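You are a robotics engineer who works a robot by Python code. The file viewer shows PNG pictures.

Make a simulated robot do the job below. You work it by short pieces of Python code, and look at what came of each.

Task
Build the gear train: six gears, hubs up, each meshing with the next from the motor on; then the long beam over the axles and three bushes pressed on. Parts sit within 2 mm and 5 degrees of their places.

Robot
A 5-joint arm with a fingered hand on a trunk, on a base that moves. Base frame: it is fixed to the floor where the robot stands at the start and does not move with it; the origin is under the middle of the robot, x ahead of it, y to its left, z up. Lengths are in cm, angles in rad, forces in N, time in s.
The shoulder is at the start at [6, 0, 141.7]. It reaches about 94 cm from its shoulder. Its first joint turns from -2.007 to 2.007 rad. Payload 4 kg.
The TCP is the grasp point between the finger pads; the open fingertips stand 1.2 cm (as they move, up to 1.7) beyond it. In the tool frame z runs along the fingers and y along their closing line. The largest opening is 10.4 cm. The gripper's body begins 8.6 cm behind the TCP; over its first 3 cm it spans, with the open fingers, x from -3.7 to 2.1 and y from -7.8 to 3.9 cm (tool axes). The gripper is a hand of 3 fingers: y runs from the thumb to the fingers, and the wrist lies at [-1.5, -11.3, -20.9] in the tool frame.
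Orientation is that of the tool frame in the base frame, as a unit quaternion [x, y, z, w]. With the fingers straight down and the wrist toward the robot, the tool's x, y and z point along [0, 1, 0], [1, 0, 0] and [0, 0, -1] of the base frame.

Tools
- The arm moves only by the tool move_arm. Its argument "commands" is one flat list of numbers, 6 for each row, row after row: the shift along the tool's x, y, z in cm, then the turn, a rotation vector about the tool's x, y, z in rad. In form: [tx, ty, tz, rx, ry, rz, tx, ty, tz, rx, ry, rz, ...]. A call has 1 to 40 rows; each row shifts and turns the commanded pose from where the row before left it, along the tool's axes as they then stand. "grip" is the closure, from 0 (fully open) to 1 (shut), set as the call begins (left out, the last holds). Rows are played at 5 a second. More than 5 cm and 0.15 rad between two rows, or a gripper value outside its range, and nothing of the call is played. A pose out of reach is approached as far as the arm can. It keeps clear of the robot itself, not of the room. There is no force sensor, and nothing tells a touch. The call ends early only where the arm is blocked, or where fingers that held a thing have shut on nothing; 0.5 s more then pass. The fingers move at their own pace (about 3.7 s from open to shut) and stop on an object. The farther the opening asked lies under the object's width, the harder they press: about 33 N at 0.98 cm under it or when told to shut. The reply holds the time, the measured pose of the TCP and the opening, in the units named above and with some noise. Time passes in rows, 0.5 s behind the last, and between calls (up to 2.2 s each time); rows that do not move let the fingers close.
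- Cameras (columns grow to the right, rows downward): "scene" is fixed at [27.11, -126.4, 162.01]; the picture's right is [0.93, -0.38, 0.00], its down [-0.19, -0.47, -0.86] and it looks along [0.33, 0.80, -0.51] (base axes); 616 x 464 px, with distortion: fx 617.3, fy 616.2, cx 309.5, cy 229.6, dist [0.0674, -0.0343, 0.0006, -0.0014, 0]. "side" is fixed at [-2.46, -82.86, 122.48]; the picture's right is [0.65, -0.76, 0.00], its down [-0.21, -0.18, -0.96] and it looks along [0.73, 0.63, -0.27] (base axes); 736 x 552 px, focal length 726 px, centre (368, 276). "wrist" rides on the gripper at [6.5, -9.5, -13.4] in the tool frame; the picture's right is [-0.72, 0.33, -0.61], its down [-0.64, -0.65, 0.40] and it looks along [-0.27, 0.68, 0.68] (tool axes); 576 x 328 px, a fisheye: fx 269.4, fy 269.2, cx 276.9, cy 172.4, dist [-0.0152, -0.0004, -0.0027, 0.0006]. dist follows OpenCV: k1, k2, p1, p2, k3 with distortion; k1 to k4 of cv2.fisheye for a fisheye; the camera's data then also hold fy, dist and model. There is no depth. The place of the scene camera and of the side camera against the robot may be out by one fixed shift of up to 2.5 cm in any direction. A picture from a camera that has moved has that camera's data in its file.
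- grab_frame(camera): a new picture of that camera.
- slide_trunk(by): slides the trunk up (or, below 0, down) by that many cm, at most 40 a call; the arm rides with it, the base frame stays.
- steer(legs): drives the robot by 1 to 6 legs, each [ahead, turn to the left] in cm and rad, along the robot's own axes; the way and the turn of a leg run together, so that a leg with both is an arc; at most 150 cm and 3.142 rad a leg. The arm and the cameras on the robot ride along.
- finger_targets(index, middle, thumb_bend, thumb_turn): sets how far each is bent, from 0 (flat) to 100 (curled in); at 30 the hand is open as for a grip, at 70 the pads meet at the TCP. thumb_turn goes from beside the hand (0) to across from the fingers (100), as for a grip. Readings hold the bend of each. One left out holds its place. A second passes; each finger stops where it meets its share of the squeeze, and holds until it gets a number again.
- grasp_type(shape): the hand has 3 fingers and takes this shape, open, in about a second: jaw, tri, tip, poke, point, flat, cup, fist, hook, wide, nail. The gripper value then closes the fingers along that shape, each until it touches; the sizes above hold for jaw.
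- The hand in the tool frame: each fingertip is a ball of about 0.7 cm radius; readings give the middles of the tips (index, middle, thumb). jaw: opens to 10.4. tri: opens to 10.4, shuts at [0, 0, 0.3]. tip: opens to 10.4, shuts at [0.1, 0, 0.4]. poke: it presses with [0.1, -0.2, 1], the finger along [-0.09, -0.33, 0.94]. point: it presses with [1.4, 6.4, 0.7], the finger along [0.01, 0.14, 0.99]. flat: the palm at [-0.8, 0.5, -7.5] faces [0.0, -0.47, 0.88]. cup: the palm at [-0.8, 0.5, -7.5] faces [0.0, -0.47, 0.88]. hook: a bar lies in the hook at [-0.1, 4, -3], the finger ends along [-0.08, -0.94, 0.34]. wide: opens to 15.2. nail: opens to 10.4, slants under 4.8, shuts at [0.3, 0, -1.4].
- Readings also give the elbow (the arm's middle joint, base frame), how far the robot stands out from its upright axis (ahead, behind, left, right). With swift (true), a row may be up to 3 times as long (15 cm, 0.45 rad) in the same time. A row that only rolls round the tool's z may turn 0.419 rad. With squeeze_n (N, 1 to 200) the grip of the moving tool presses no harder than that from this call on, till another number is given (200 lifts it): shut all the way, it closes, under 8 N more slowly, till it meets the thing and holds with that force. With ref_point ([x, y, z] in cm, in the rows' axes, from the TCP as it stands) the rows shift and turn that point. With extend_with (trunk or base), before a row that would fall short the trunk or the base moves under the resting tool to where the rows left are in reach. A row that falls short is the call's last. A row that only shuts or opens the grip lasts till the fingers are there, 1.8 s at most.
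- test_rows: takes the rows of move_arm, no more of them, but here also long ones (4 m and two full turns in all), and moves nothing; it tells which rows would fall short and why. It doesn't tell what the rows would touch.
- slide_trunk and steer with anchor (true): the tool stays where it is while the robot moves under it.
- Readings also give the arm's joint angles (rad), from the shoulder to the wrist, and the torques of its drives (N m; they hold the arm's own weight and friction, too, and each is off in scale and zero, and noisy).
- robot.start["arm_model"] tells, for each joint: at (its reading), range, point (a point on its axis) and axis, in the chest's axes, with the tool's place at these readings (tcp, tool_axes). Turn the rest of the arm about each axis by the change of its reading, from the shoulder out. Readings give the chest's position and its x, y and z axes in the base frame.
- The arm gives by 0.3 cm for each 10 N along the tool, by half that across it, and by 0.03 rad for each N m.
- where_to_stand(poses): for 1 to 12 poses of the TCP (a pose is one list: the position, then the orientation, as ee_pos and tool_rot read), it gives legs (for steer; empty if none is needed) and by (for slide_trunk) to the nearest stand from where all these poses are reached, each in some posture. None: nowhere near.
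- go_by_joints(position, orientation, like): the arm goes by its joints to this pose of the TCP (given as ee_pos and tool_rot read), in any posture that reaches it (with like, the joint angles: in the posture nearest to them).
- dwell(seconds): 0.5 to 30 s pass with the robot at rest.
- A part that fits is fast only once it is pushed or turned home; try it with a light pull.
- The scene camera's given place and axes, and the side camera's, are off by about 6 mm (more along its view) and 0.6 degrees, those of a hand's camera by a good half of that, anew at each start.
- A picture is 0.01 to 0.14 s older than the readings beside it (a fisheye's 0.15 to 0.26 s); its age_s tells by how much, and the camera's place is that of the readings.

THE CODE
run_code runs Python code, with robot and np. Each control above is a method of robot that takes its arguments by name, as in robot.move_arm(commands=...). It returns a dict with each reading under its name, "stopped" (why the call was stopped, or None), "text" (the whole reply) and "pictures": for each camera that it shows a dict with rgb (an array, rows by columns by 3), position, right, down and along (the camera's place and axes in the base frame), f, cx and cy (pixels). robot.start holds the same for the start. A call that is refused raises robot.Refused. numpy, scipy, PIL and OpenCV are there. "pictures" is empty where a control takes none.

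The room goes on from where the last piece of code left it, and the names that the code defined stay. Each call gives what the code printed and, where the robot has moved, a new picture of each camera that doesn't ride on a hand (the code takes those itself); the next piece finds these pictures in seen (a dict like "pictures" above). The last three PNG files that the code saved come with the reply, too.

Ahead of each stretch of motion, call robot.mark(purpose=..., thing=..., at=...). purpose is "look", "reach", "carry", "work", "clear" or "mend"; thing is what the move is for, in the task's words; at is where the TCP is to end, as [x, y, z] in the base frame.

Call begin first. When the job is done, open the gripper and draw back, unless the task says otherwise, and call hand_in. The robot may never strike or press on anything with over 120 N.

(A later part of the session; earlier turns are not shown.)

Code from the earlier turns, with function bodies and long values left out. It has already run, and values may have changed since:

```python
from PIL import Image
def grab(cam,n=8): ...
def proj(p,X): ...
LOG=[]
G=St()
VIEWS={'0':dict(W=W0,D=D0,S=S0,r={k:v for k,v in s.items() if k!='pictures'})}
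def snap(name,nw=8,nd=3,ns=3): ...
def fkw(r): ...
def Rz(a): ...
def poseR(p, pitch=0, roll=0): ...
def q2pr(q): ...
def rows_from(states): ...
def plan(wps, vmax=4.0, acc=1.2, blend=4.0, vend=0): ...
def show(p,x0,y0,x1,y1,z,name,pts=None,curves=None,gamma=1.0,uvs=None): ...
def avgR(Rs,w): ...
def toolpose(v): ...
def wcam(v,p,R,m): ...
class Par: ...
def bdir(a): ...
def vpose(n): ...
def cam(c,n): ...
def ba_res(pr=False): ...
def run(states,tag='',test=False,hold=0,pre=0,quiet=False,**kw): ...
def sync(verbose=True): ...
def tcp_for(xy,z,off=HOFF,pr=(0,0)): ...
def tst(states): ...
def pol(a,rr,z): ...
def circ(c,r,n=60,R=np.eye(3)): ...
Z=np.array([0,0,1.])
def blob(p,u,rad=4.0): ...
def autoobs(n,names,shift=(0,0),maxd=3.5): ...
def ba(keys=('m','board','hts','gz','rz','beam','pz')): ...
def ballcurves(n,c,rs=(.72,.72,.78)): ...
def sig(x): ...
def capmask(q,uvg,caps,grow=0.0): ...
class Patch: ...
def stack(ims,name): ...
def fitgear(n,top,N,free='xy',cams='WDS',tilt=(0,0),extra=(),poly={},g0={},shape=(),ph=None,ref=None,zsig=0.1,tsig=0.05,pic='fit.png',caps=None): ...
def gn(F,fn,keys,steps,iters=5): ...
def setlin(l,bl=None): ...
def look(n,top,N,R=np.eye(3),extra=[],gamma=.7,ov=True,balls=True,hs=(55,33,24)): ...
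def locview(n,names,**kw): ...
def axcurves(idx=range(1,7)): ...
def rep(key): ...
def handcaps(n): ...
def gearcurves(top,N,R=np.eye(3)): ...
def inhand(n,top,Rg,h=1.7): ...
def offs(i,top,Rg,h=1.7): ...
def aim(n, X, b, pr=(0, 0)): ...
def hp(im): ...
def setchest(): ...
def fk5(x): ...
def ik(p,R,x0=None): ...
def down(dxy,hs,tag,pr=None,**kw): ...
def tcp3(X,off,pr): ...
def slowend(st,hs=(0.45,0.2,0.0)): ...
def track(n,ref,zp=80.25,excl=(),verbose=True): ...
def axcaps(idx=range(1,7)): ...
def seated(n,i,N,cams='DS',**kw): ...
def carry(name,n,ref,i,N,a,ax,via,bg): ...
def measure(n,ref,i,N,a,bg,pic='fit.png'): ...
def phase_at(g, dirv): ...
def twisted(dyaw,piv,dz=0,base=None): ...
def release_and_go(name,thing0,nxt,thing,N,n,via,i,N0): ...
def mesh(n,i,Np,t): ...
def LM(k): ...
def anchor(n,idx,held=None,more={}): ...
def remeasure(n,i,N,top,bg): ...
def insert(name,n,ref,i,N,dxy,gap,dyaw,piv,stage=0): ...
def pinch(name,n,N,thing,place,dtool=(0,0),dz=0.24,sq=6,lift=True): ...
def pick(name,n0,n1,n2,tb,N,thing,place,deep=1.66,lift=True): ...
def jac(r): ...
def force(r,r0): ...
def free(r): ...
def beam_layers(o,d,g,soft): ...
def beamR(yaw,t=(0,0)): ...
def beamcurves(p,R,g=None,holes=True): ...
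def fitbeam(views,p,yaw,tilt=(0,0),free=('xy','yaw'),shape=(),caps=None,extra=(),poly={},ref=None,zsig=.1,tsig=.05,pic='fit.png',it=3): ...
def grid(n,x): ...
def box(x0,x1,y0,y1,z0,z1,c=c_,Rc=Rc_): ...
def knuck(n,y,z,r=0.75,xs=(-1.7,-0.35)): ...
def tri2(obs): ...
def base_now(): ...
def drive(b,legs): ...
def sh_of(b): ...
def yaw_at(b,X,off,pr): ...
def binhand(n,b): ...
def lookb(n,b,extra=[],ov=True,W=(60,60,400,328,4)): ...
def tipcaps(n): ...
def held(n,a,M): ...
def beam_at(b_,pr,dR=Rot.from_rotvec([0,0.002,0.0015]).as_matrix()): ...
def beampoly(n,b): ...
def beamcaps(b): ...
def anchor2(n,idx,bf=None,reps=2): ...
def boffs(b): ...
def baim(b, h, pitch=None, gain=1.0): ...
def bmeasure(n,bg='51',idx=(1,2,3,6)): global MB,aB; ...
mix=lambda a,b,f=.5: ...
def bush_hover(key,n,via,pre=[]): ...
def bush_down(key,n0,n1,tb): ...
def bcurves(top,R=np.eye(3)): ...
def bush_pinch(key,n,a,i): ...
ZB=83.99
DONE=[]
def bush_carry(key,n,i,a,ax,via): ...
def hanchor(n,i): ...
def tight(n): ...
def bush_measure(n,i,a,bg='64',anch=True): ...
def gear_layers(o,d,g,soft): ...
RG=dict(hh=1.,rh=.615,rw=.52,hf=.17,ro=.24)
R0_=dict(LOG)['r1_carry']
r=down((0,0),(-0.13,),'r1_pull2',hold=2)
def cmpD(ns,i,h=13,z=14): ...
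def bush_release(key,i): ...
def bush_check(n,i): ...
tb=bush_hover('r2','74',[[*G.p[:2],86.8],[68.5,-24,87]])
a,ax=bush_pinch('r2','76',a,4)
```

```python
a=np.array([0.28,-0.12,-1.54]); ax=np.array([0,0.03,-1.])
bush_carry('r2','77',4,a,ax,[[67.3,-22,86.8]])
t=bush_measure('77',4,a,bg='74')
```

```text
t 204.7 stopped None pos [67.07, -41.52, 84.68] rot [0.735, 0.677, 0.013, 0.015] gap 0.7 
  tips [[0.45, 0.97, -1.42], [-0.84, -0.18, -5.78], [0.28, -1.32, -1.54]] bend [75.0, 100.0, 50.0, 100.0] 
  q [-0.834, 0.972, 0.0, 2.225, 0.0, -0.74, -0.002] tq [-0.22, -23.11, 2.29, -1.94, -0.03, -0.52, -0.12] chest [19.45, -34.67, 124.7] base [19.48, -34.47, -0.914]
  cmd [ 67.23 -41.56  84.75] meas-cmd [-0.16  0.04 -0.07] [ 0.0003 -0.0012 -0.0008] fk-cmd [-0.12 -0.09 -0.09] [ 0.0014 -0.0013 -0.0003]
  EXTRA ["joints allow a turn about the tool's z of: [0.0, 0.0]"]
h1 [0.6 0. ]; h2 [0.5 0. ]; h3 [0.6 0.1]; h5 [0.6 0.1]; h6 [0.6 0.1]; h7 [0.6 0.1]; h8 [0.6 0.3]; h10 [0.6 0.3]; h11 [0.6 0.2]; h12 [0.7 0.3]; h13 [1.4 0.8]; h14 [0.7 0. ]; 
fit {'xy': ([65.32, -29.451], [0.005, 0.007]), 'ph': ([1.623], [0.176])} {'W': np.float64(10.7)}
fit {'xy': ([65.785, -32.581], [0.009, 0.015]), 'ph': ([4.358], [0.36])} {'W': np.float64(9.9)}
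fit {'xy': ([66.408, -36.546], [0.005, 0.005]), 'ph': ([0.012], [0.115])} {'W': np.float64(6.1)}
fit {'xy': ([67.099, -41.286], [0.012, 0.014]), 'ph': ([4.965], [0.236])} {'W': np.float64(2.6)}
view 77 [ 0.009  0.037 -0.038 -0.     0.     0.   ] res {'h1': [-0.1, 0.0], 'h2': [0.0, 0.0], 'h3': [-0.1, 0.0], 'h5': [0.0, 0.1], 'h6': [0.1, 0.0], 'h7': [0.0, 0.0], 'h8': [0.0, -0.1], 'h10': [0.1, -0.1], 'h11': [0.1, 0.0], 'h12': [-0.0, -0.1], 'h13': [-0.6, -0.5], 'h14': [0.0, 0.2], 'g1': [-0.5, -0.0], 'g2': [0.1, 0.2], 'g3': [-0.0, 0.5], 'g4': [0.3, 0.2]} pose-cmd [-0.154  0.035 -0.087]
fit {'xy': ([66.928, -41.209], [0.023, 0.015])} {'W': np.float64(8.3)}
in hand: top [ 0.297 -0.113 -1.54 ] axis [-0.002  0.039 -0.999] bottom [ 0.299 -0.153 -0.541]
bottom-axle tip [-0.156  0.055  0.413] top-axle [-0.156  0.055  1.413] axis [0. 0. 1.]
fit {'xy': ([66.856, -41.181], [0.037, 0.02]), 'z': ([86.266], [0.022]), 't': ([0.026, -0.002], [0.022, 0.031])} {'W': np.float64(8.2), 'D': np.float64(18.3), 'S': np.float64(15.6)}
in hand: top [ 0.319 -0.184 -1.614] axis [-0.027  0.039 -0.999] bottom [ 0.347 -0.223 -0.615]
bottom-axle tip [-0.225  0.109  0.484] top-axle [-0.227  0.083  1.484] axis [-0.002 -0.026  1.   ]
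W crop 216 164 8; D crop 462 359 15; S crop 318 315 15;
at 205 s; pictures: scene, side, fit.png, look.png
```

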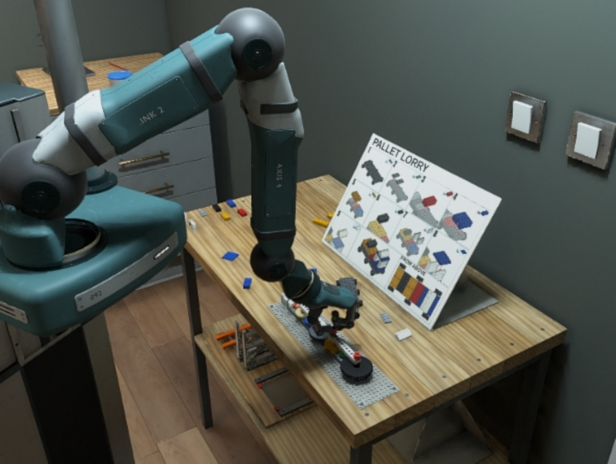

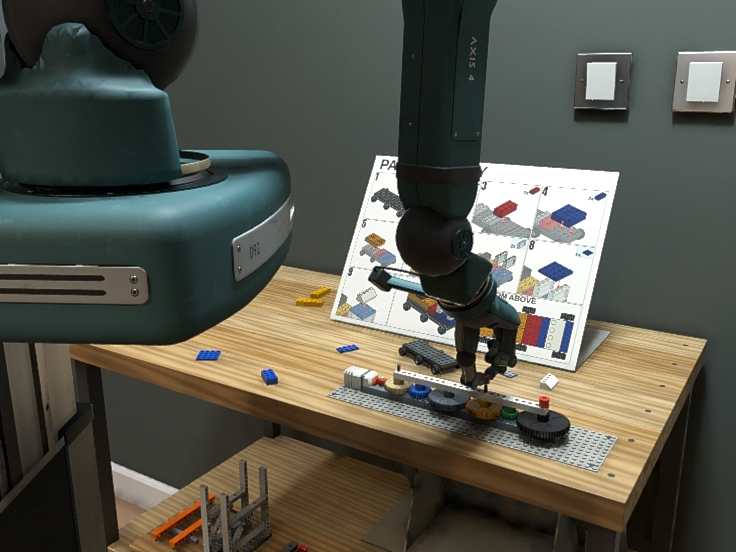

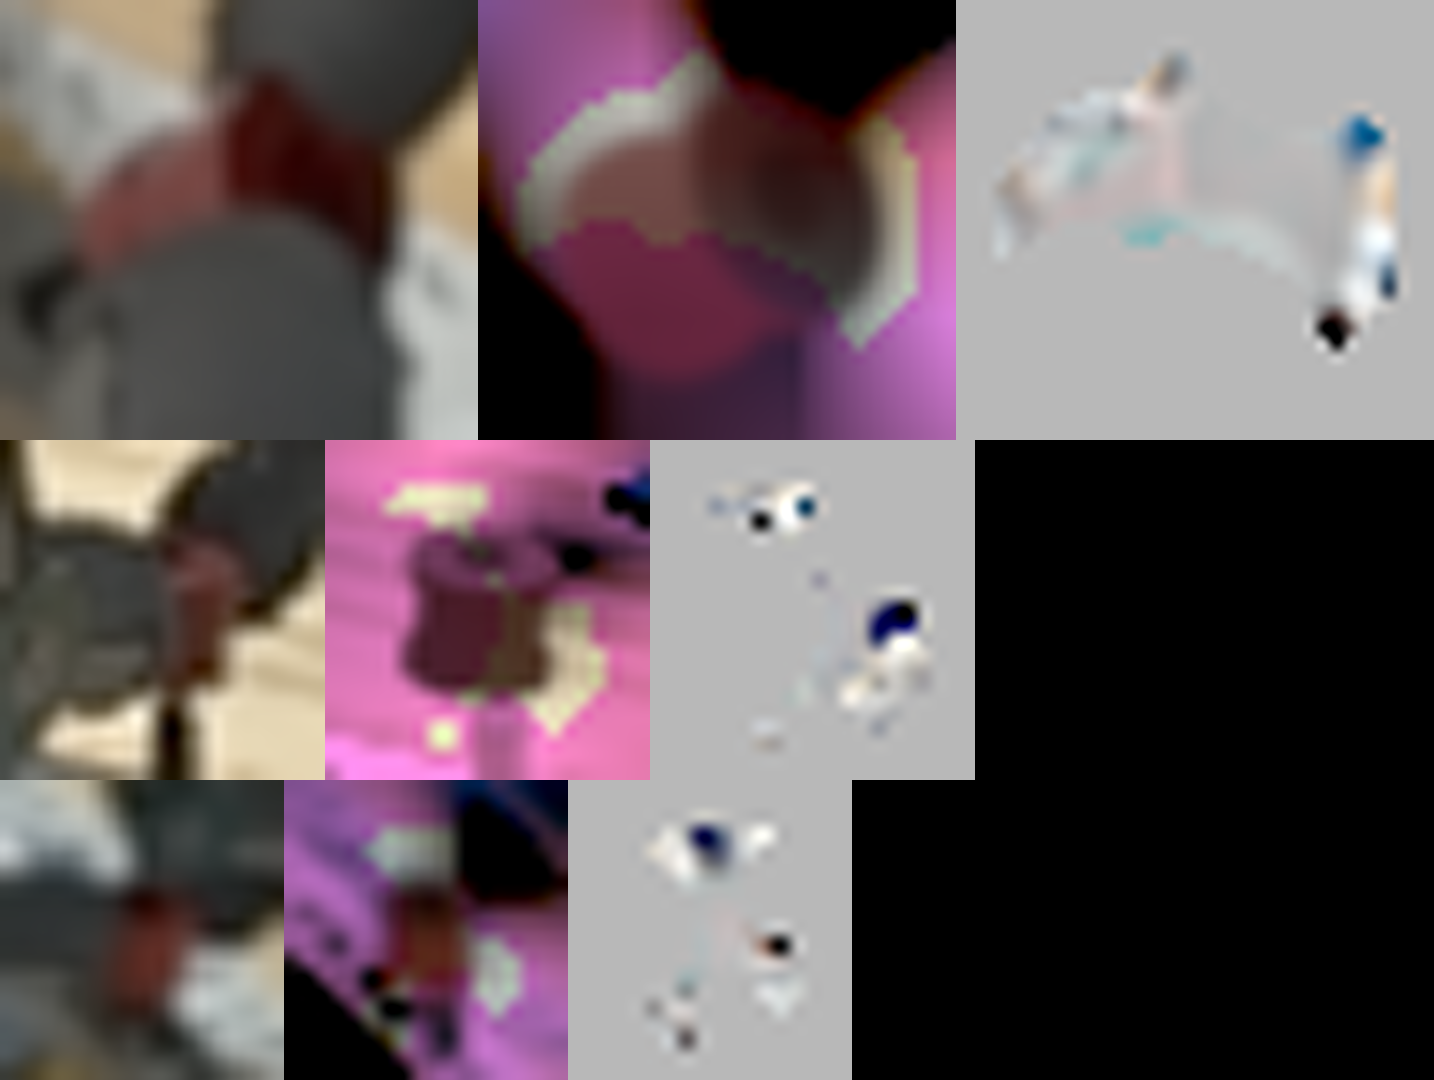

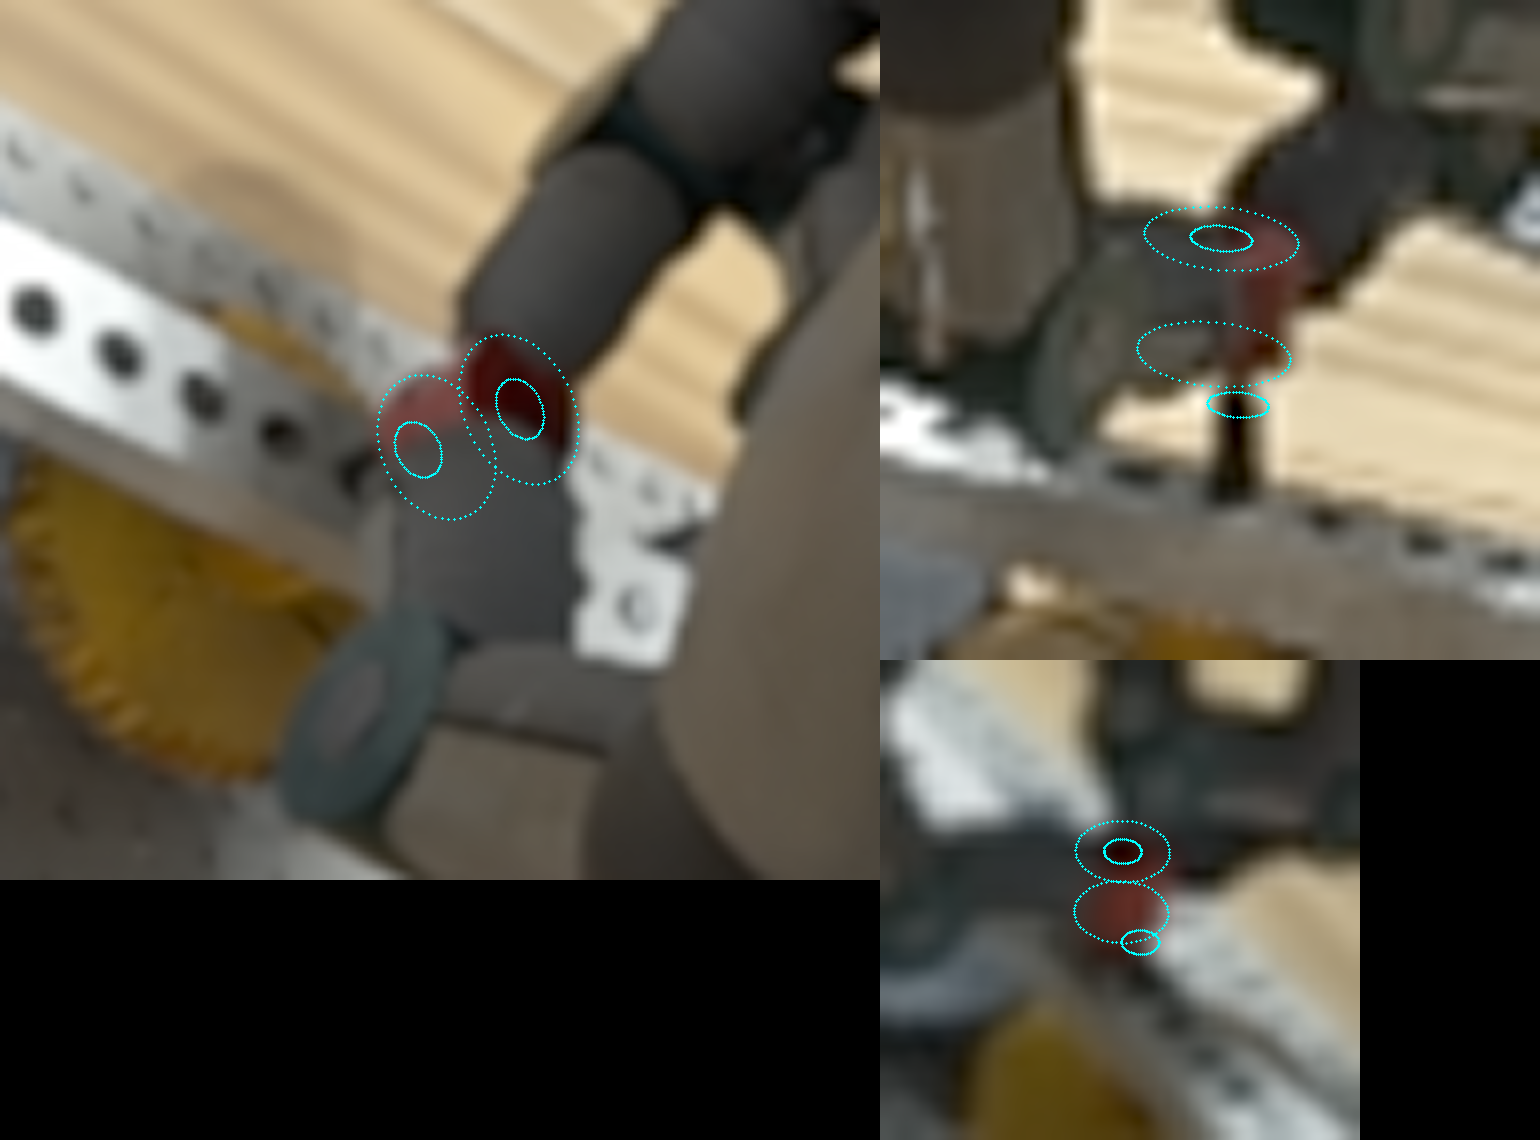

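```python
R0_=dict(LOG)['r2_carry']; a=np.array([0.305,-0.14,-1.57])
r=down((0.15,-0.06),(0.12,0.30),'r2_align',hold=2); snap('78',nw=10,nd=4,ns=4); t=bush_measure('78',4,a,bg='74')
```

```text
t 205.8 stopped None pos [67.4, -41.68, 84.43] rot [0.736, 0.677, 0.012, 0.016] gap 0.7 
  tips [[0.45, 0.97, -1.42], [-0.84, -0.18, -5.78], [0.28, -1.32, -1.54]] bend [75.0, 100.0, 50.0, 100.0] 
  q [-0.831, 0.981, 0.0, 2.211, 0.0, -0.737, -0.005] tq [-0.12, -22.29, 2.47, -1.99, -0.02, -0.56, -0.12] chest [19.45, -34.68, 124.7] base [19.48, -34.47, -0.914]
  cmd [ 67.38 -41.62  84.45] meas-cmd [ 0.02 -0.06 -0.02] [ 0.0002 -0.004  -0.0006] fk-cmd [ 0.08 -0.22 -0.03] [-0.0006 -0.0032 -0.0007]
  EXTRA ["joints allow a turn about the tool's z of: [0.0, 0.0]"]
h1 [1.7 0.5]; h2 [1.7 0.5]; h3 [1.7 0.5]; h5 [1.7 0.5]; h6 [1.6 0.5]; h7 [1.7 0.5]; h8 [1.5 0.5]; h10 [1.5 0.4]; h11 [1.5 0.4]; h12 [1.7 0.7]; h13 [3.2 1.1]; h14 [2.5 1. ]; 
fit {'xy': ([65.352, -29.522], [0.005, 0.007]), 'ph': ([1.68], [0.178])} {'W': np.float64(10.7)}
fit {'xy': ([65.806, -32.646], [0.008, 0.014]), 'ph': ([4.418], [0.324])} {'W': np.float64(9.0)}
fit {'xy': ([66.432, -36.618], [0.004, 0.005]), 'ph': ([-0.081], [0.118])} {'W': np.float64(5.9)}
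fit {'xy': ([67.079, -41.382], [0.013, 0.013]), 'ph': ([4.289], [0.158])} {'W': np.float64(2.7)}
view 78 [-0.007  0.104 -0.043  0.     0.     0.001] res {'h1': [-0.1, -0.1], 'h2': [-0.1, -0.0], 'h3': [-0.1, 0.0], 'h5': [0.0, 0.1], 'h6': [0.1, 0.0], 'h7': [0.1, 0.1], 'h8': [0.3, 0.0], 'h10': [0.2, 0.1], 'h11': [0.2, 0.2], 'h12': [-0.0, -0.1], 'h13': [-1.5, -0.5], 'h14': [-0.9, -0.4], 'g1': [-0.7, 0.0], 'g2': [0.1, 0.2], 'g3': [-0.1, 0.5], 'g4': [0.2, -0.4]} pose-cmd [ 0.004  0.009 -0.078]
fit {'xy': ([67.188, -41.271], [0.024, 0.015])} {'W': np.float64(8.4)}
in hand: top [ 0.315 -0.161 -1.571] axis [-0.003  0.04  -0.999] bottom [ 0.318 -0.201 -0.572]
bottom-axle tip [ 0.105 -0.007  0.15 ] top-axle [ 0.105 -0.007  1.15 ] axis [0. 0. 1.]
fit {'xy': ([67.206, -41.294], [0.036, 0.02]), 'z': ([85.925], [0.023]), 't': ([0.024, 0.007], [0.023, 0.032])} {'W': np.float64(8.2), 'D': np.float64(18.2), 'S': np.float64(18.7)}
in hand: top [ 0.293 -0.142 -1.563] axis [-0.027  0.049 -0.998] bottom [ 0.32  -0.191 -0.564]
bottom-axle tip [ 0.115 -0.006  0.143] top-axle [ 0.122 -0.03   1.143] axis [ 0.007 -0.024  1.   ]
W crop 216 164 8; D crop 464 361 15; S crop 320 316 15;
at 206 s; pictures: scene, side, fit.png, look.png
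```

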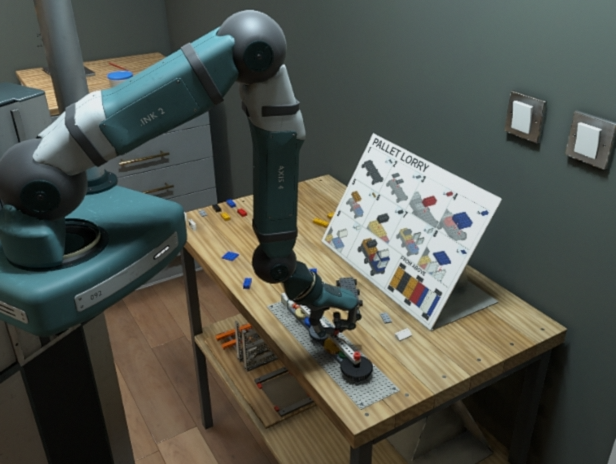

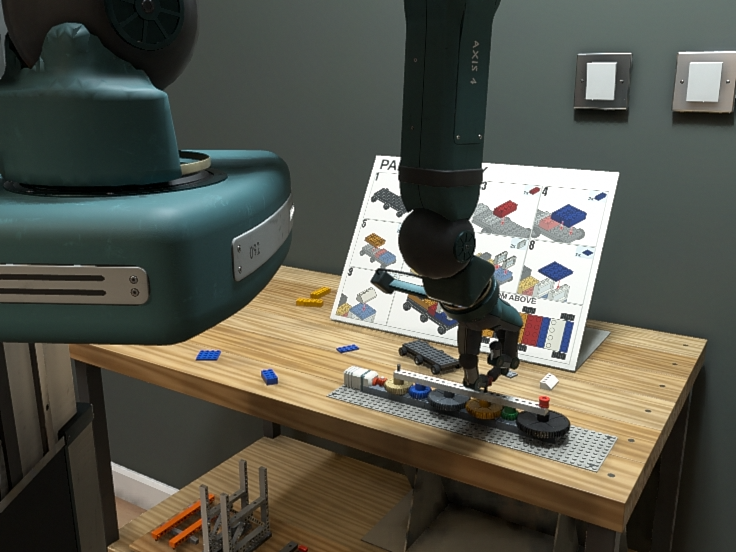

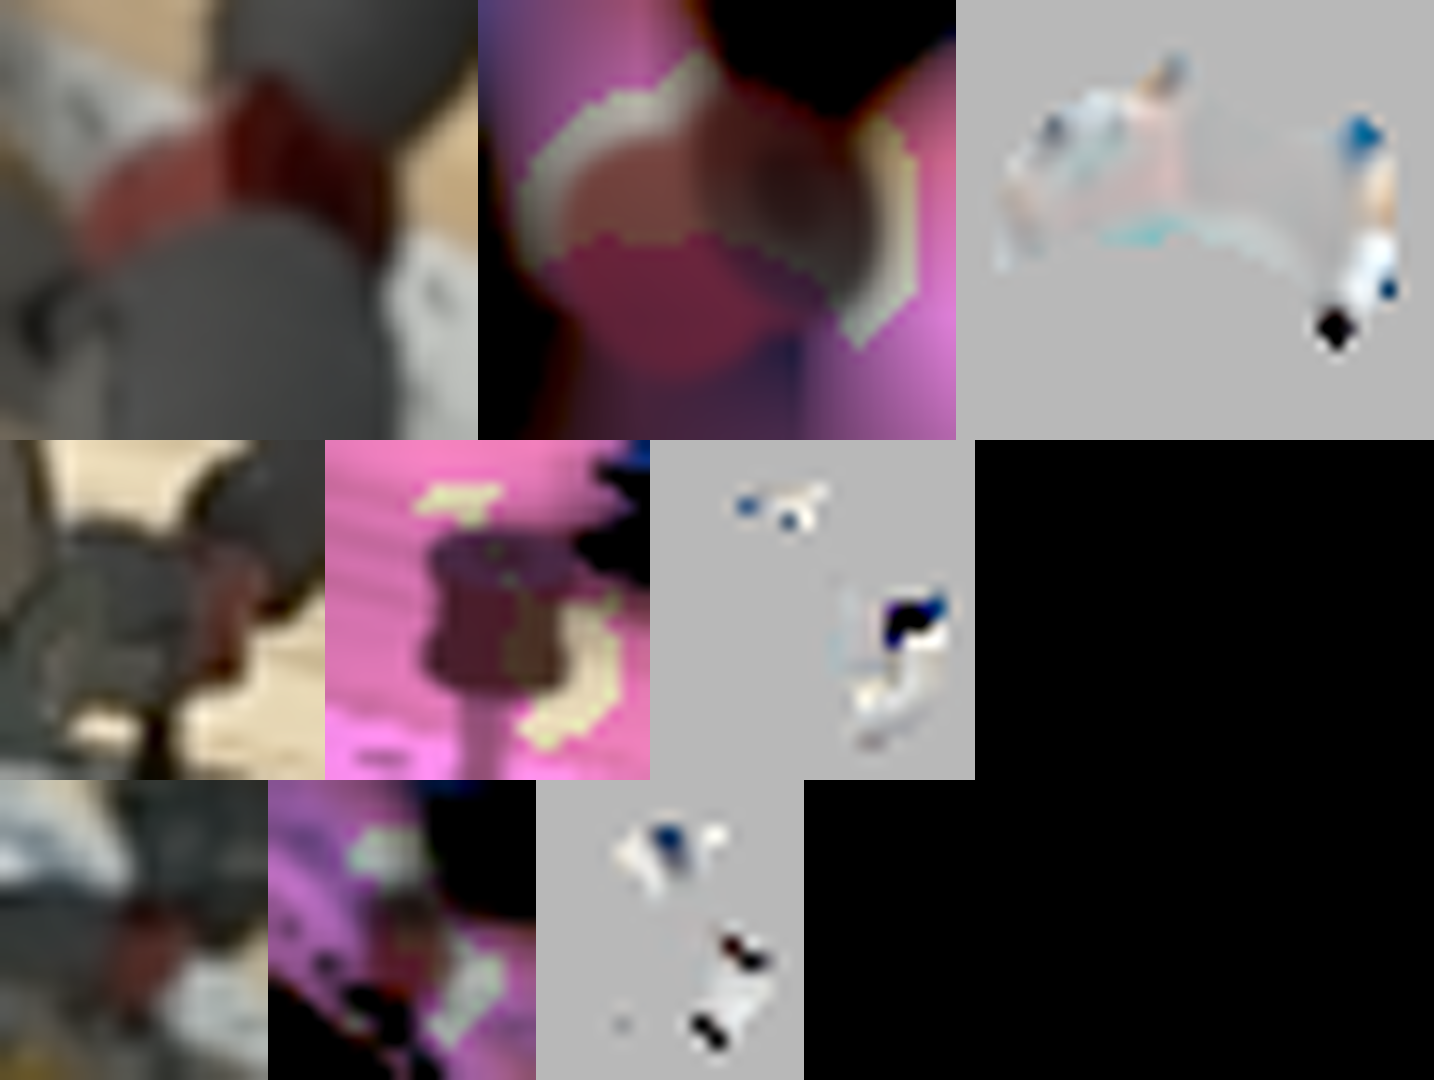

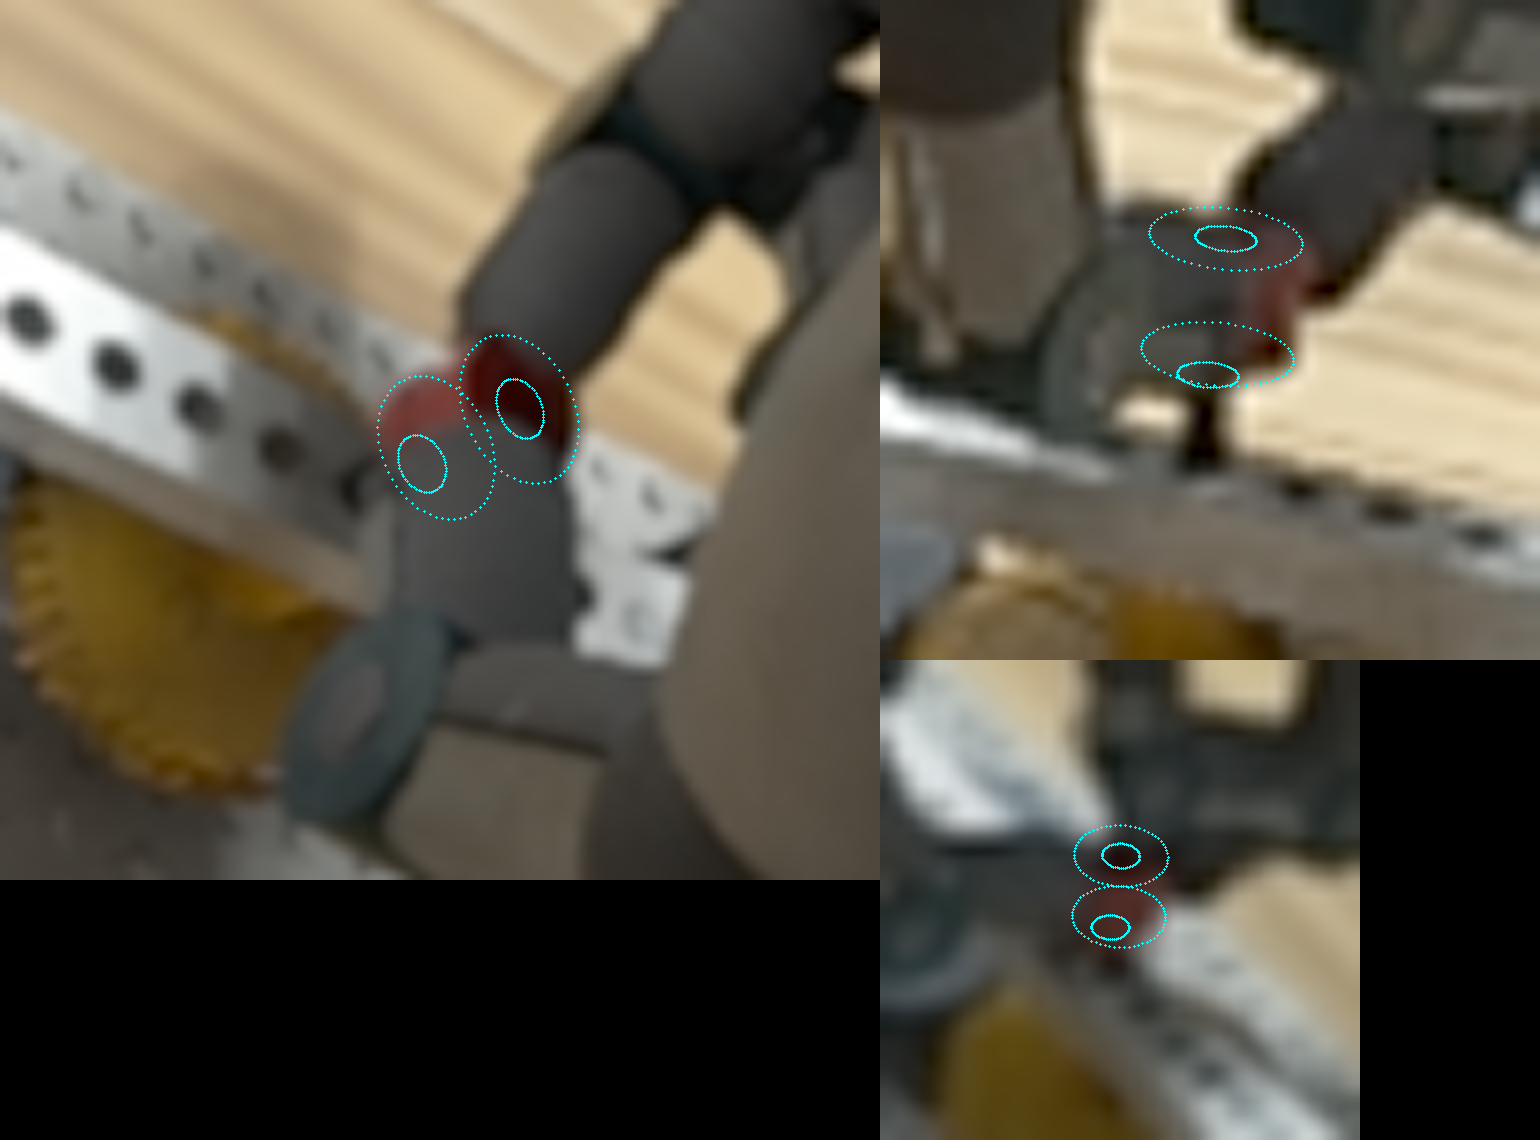

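```python
r=down((-0.065,0.01),(0.04,0.2,0.38),'r2_in1',hold=2); force(r,R0_); snap('79',nw=8,nd=4,ns=4); t=bush_measure('79',4,a,bg='74')
```

```text
t 206.9 stopped None pos [67.42, -41.78, 83.99] rot [0.736, 0.677, 0.012, 0.016] gap 0.71 
  tips [[0.39, 1.03, -1.4], [-0.84, -0.18, -5.78], [0.28, -1.32, -1.54]] bend [75.0, 100.0, 50.0, 100.0] 
  q [-0.831, 0.993, 0.0, 2.208, 0.0, -0.745, -0.005] tq [0.03, -22.54, 2.44, -1.41, -0.06, -0.37, -0.14] chest [19.45, -34.67, 124.7] base [19.48, -34.47, -0.914]
  cmd [ 67.32 -41.61  84.07] meas-cmd [ 0.1  -0.17 -0.08] [ 0.0002 -0.004  -0.0005] fk-cmd [-0.   -0.2  -0.04] [ 0.0004 -0.0032 -0.0007]
  EXTRA ["joints allow a turn about the tool's z of: [0.0, 0.0]"]
F [ 0.9  0.4 -0.1] radial 0.9 res [ 0.2  0.5  1.   0.2 -1.5 -0.1  0.2]
h1 [ 2.6 -0.5]; h2 [ 2.6 -0.6]; h3 [ 2.6 -0.6]; h5 [ 2.5 -0.6]; h6 [ 2.5 -0.6]; h7 [ 2.4 -0.7]; h8 [ 2.2 -0.7]; h10 [ 2.1 -0.7]; h11 [ 2.1 -0.7]; h12 [ 2.  -0.6]; h13 [ 3.1 -0.2]; h14 [ 2.9 -0.2]; 
fit {'xy': ([65.491, -29.508], [0.006, 0.007]), 'ph': ([4.587], [0.17])} {'W': np.float64(13.4)}
fit {'xy': ([65.9, -32.637], [0.008, 0.014]), 'ph': ([4.303], [0.33])} {'W': np.float64(8.7)}
fit {'xy': ([66.528, -36.61], [0.005, 0.006]), 'ph': ([-0.004], [0.128])} {'W': np.float64(6.8)}
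fit {'xy': ([67.15, -41.45], [0.015, 0.017]), 'ph': ([2.118], [0.342])} {'W': np.float64(2.9)}
view 79 [-0.098  0.099 -0.044  0.     0.     0.001] res {'h1': [-0.1, -0.1], 'h2': [-0.1, -0.1], 'h3': [-0.1, -0.0], 'h5': [0.0, -0.0], 'h6': [0.0, 0.0], 'h7': [0.1, 0.1], 'h8': [0.2, 0.1], 'h10': [0.2, 0.1], 'h11': [0.2, 0.1], 'h12': [0.1, 0.0], 'h13': [-1.0, -0.4], 'h14': [-0.9, -0.4], 'g1': [-1.1, 0.6], 'g2': [0.2, 0.3], 'g3': [-0.1, 0.6], 'g4': [-0.5, -1.2]} pose-cmd [-0.025 -0.066 -0.097]
fit {'xy': ([67.103, -41.313], [0.032, 0.018])} {'W': np.float64(7.5)}
in hand: top [ 0.339 -0.154 -1.571] axis [-0.003  0.04  -0.999] bottom [ 0.342 -0.194 -0.571]
bottom-axle tip [ 0.02  -0.049 -0.248] top-axle [ 0.02  -0.049  0.752] axis [0. 0. 1.]
fit {'xy': ([67.081, -41.328], [0.049, 0.032]), 'z': ([85.556], [0.042]), 't': ([0.065, 0.004], [0.029, 0.035])} {'W': np.float64(7.2), 'D': np.float64(34.1), 'S': np.float64(17.7)}
in hand: top [ 0.321 -0.174 -1.593] axis [-0.067  0.049 -0.997] bottom [ 0.389 -0.223 -0.596]
bottom-axle tip [-0.006  0.    -0.224] top-axle [-0.002 -0.064  0.773] axis [ 0.004 -0.065  0.998]
W crop 216 164 8; D crop 464 365 15; S crop 319 318 15;
at 207 s; pictures: scene, side, fit.png, look.png
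```

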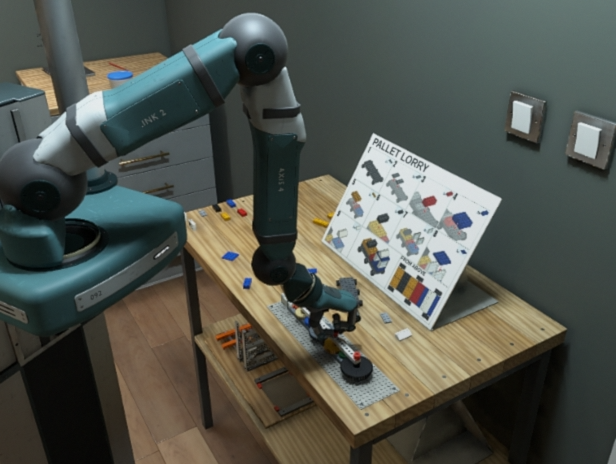

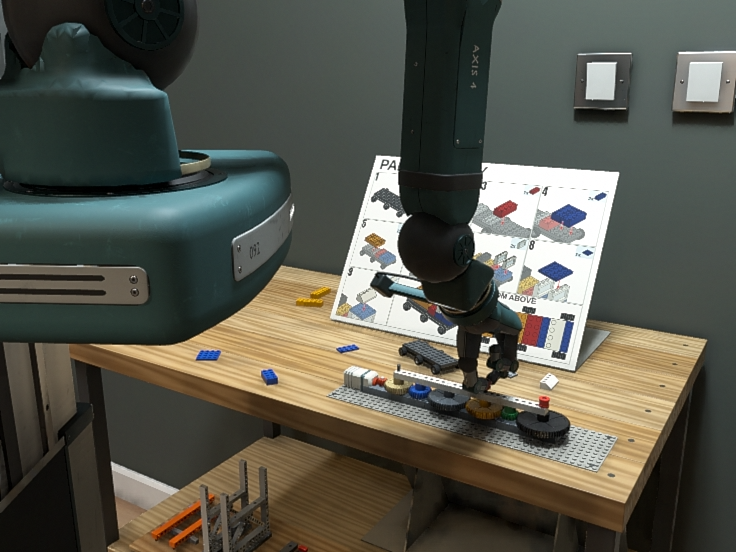

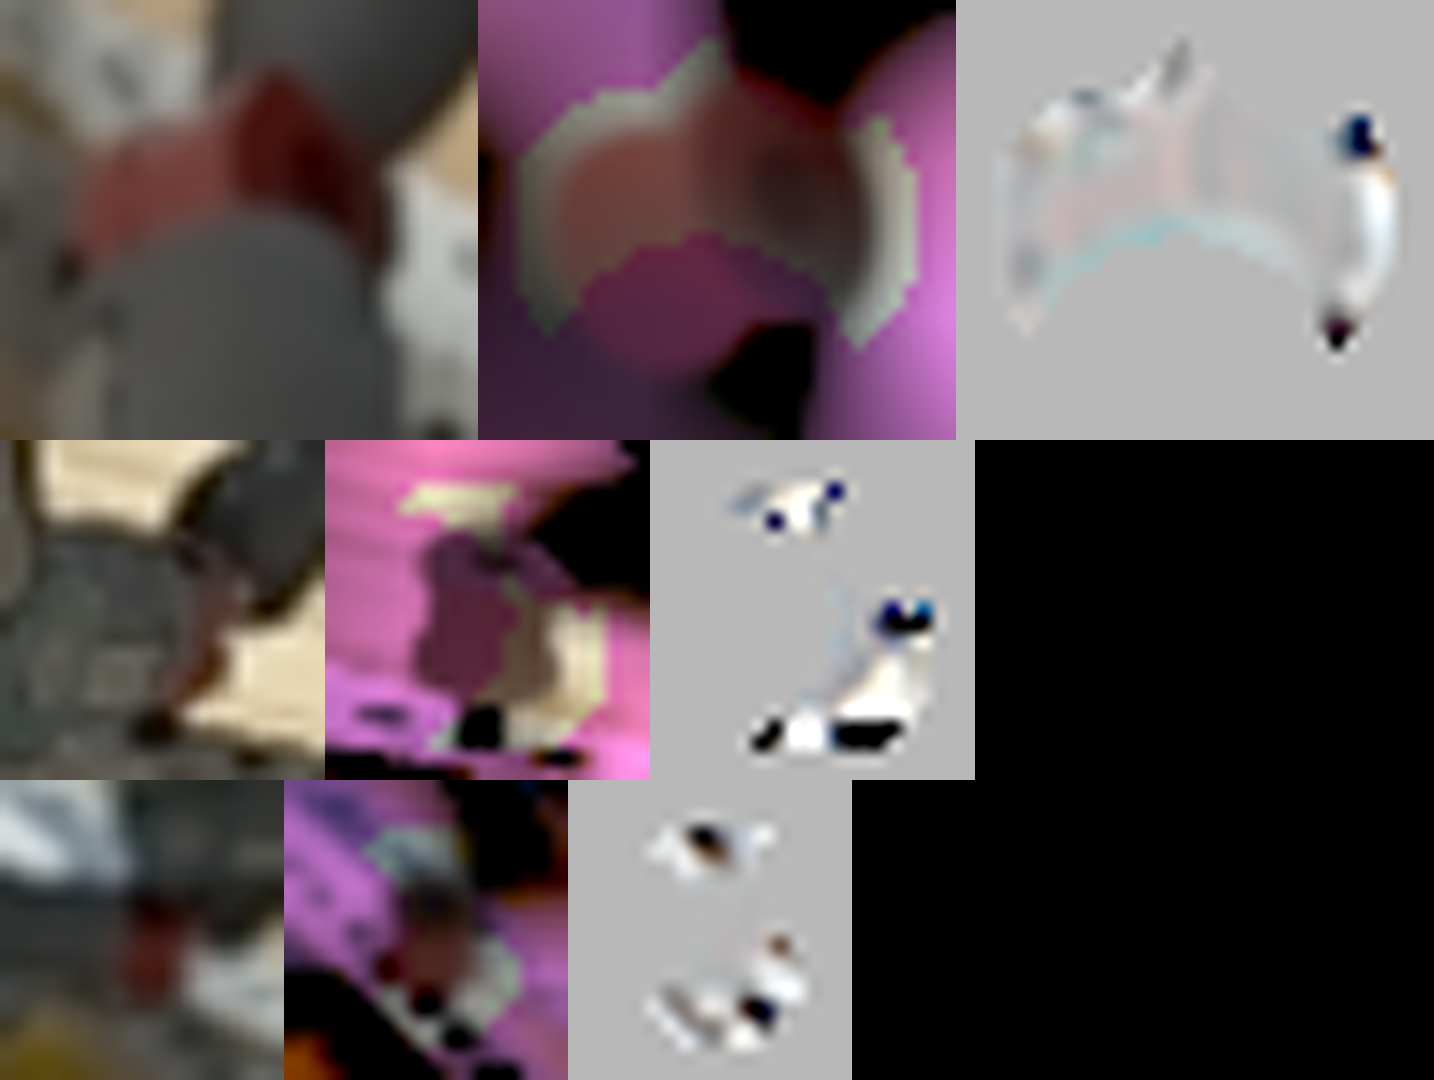

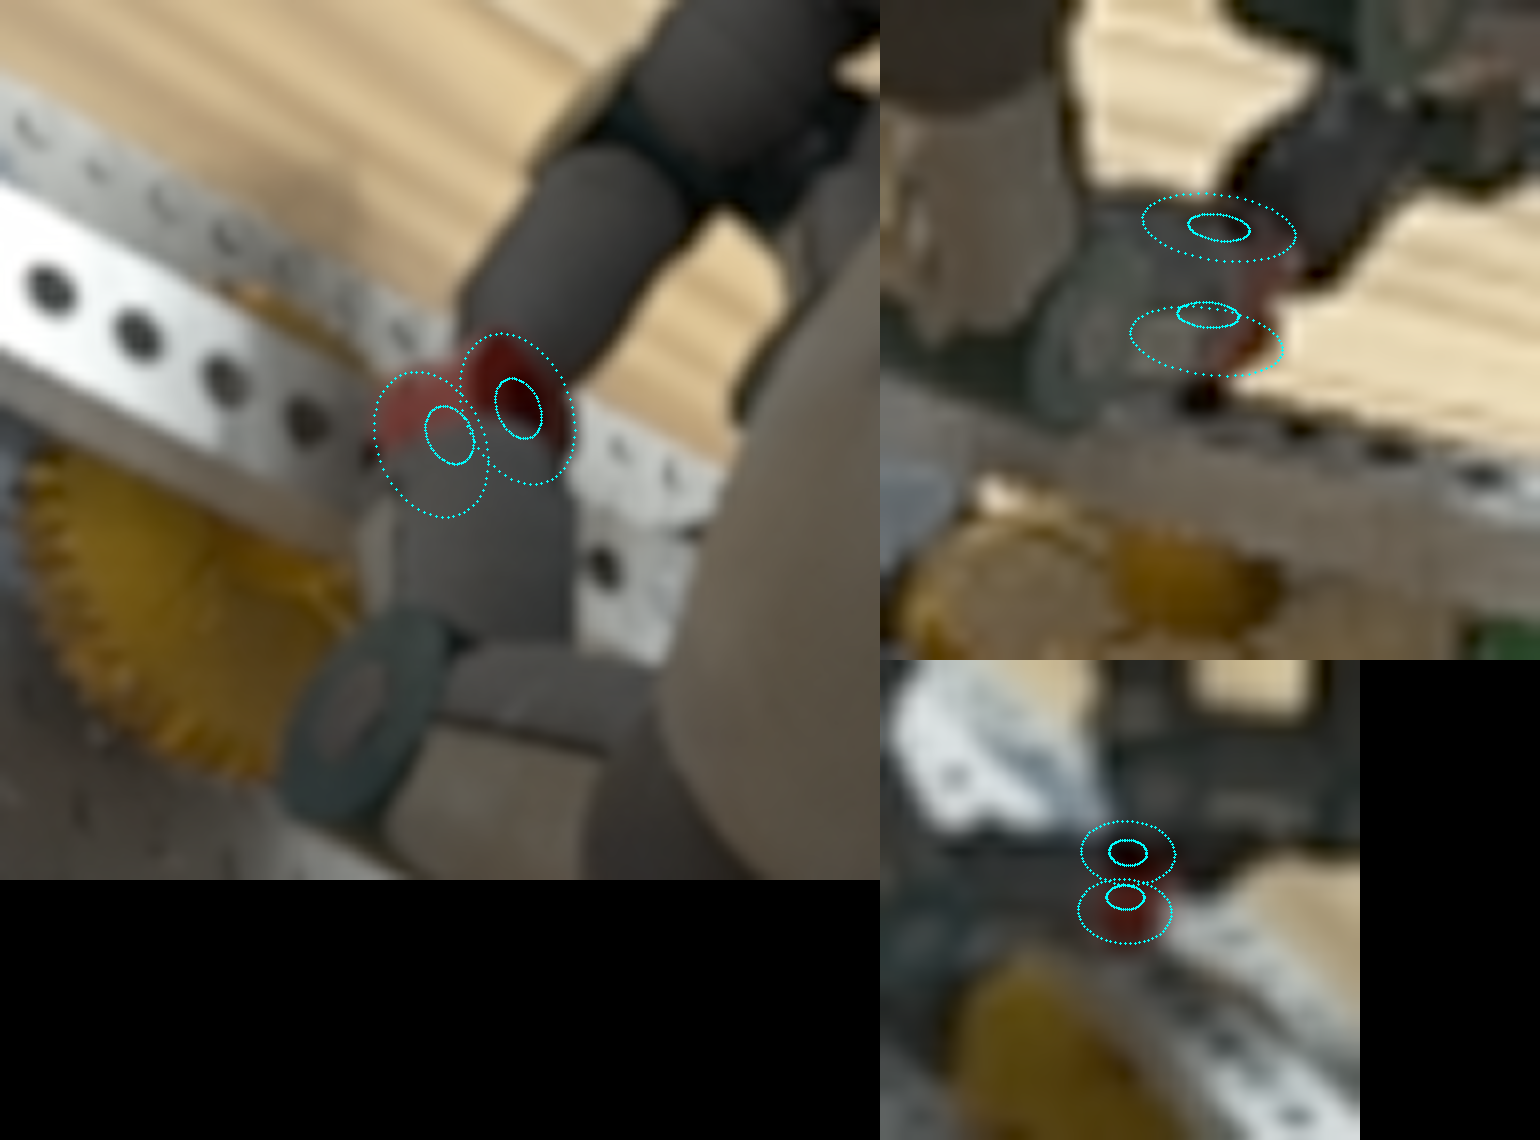

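```python
def bush_press(key,i,n1,n2,dxy,zp=82.95,zu=83.70):
    robot.mark(purpose='work',thing='bush',at=[float(G.p[0]),float(G.p[1]),zp]); h=G.p[2]-zp
    r=down(dxy,np.linspace(0,h,9)[1:],key+'_press',grip=1.0,squeeze_n=14,hold=2); F=force(r,R0_); snap(n1,nw=6,nd=6,ns=2); hanchor(n1,i)
    if vpose(n1)[0][2]>83.48: print('NOT DOWN'); return False
    h=zu-zp; r=down((0,0),(-h*.4,-h*.7,-h*.9,-h),key+'_pull',hold=2); force(r,R0_); snap(n2,nw=6,nd=6,ns=2); hanchor(n2,i); return True
ok=bush_press('r2',4,'80','81',(0.02,0.04))
cmpD(['79','80']+(['81'] if ok else []),4)
```

```text
t 209.0 stopped None pos [67.42, -41.72, 83.36] rot [0.736, 0.676, 0.016, 0.017] gap 0.72 
  tips [[0.33, 1.0, -1.44], [-0.84, -0.18, -5.78], [0.18, -1.19, -1.52]] bend [75.0, 100.0, 50.0, 100.0] 
  q [-0.833, 1.018, 0.0, 2.194, 0.0, -0.759, -0.002] tq [-2.13, -17.23, 2.52, -0.23, -0.04, 0.75, -0.03] chest [19.34, -34.49, 124.71] base [19.48, -34.47, -0.914]
  cmd [ 67.34 -41.57  82.95] meas-cmd [ 0.08 -0.15  0.41] [-0.0067  0.0005  0.002 ] fk-cmd [-0.06  0.04  0.37] [-0.0032 -0.0009  0.0009]
  EXTRA ["joints allow a turn about the tool's z of: [0.0, 0.0]"]
F [-0.2 -5.  10.2] radial 0.1 res [ 1.5  2.1  1.5  0.7 -0.5 -0.3  2.2]
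h1 [ 1.3 -0.7]; h2 [ 1.3 -0.7]; h3 [ 1.3 -0.7]; h5 [ 1.2 -0.8]; h6 [ 1.1 -0.8]; h7 [ 1.  -0.9]; h8 [ 0.8 -0.9]; h10 [ 0.9 -0.7]; h11 [ 0.8 -0.7]; h12 [ 0.8 -0.7]; h13 [ 2.6 -0.2]; 
fit {'xy': ([65.392, -29.447], [0.004, 0.006]), 'ph': ([1.622], [0.152])} {'W': np.float64(10.5)}
fit {'xy': ([65.854, -32.571], [0.007, 0.012]), 'ph': ([4.293], [0.29])} {'W': np.float64(8.8)}
fit {'xy': ([66.477, -36.545], [0.004, 0.005]), 'ph': ([0.0], [0.107])} {'W': np.float64(6.0)}
fit {'xy': ([67.116, -41.355], [0.015, 0.016]), 'ph': ([2.865], [0.302])} {'W': np.float64(3.0)}
view 80 [-0.069  0.028 -0.013 -0.     0.     0.001] res {'h1': [-0.1, -0.0], 'h2': [-0.1, -0.0], 'h3': [-0.1, -0.0], 'h5': [-0.0, 0.0], 'h6': [0.0, 0.1], 'h7': [0.1, 0.1], 'h8': [0.2, 0.1], 'h10': [0.1, -0.0], 'h11': [0.1, 0.0], 'h12': [0.0, -0.1], 'h13': [-1.8, -0.5], 'g1': [-0.6, 0.0], 'g2': [0.1, 0.3], 'g3': [-0.2, 0.4], 'g4': [-0.5, -1.0]} pose-cmd [-0.031 -0.039  0.406]
t 210.3 stopped None pos [67.28, -41.64, 83.49] rot [0.736, 0.677, 0.013, 0.015] gap 0.63 
  tips [[0.26, 1.0, -1.26], [-0.84, -0.18, -5.78], [0.18, -1.19, -1.52]] bend [74.0, 100.0, 50.0, 100.0] 
  q [-0.833, 1.009, 0.0, 2.201, 0.0, -0.756, -0.002] tq [-1.2, -23.78, 2.41, -1.44, -0.02, -0.66, -0.02] chest [19.42, -34.59, 124.67] base [19.47, -34.47, -0.914]
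  cmd [ 67.34 -41.57  83.7 ] meas-cmd [-0.06 -0.07 -0.21] [ 0.0003 -0.0012  0.0005] fk-cmd [-0.1  -0.04 -0.2 ] [-0.0013 -0.0011  0.0006]
  EXTRA ["joints allow a turn about the tool's z of: [0.0, 0.0]"]
F [ 1.6 -2.5 -3.9] radial 1.7 res [ 0.5  0.6  0.8  0.2  0.5 -0.1  0.7]
h1 [ 1.6 -0.5]; h2 [ 1.6 -0.5]; h3 [ 1.6 -0.4]; h5 [ 1.5 -0.4]; h6 [ 1.6 -0.4]; h7 [ 1.6 -0.3]; h8 [ 1.3 -0.3]; h10 [ 1.4 -0.2]; h11 [ 1.3 -0.3]; h12 [ 1.6 -0.2]; h13 [2.8 0.9]; 
fit {'xy': ([65.389, -29.464], [0.005, 0.007]), 'ph': ([1.692], [0.163])} {'W': np.float64(10.5)}
fit {'xy': ([65.845, -32.587], [0.007, 0.013]), 'ph': ([4.601], [0.308])} {'W': np.float64(8.6)}
fit {'xy': ([66.467, -36.575], [0.005, 0.005]), 'ph': ([-0.0], [0.113])} {'W': np.float64(6.0)}
fit {'xy': ([67.099, -41.395], [0.018, 0.016]), 'ph': ([5.791], [0.341])} {'W': np.float64(3.1)}
view 81 [-0.035  0.063 -0.053 -0.     0.     0.001] res {'h1': [-0.1, -0.0], 'h2': [-0.1, 0.0], 'h3': [-0.1, -0.0], 'h5': [0.1, 0.1], 'h6': [0.0, 0.1], 'h7': [0.0, -0.0], 'h8': [0.3, 0.0], 'h10': [0.2, -0.0], 'h11': [0.2, 0.0], 'h12': [-0.1, -0.0], 'h13': [-1.4, -1.1], 'g1': [-0.6, 0.1], 'g2': [0.3, 0.4], 'g3': [-0.0, 0.5], 'g4': [-0.2, -1.0]} pose-cmd [-0.088 -0.005 -0.221]
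at 210 s; pictures: scene, side, a.png
```

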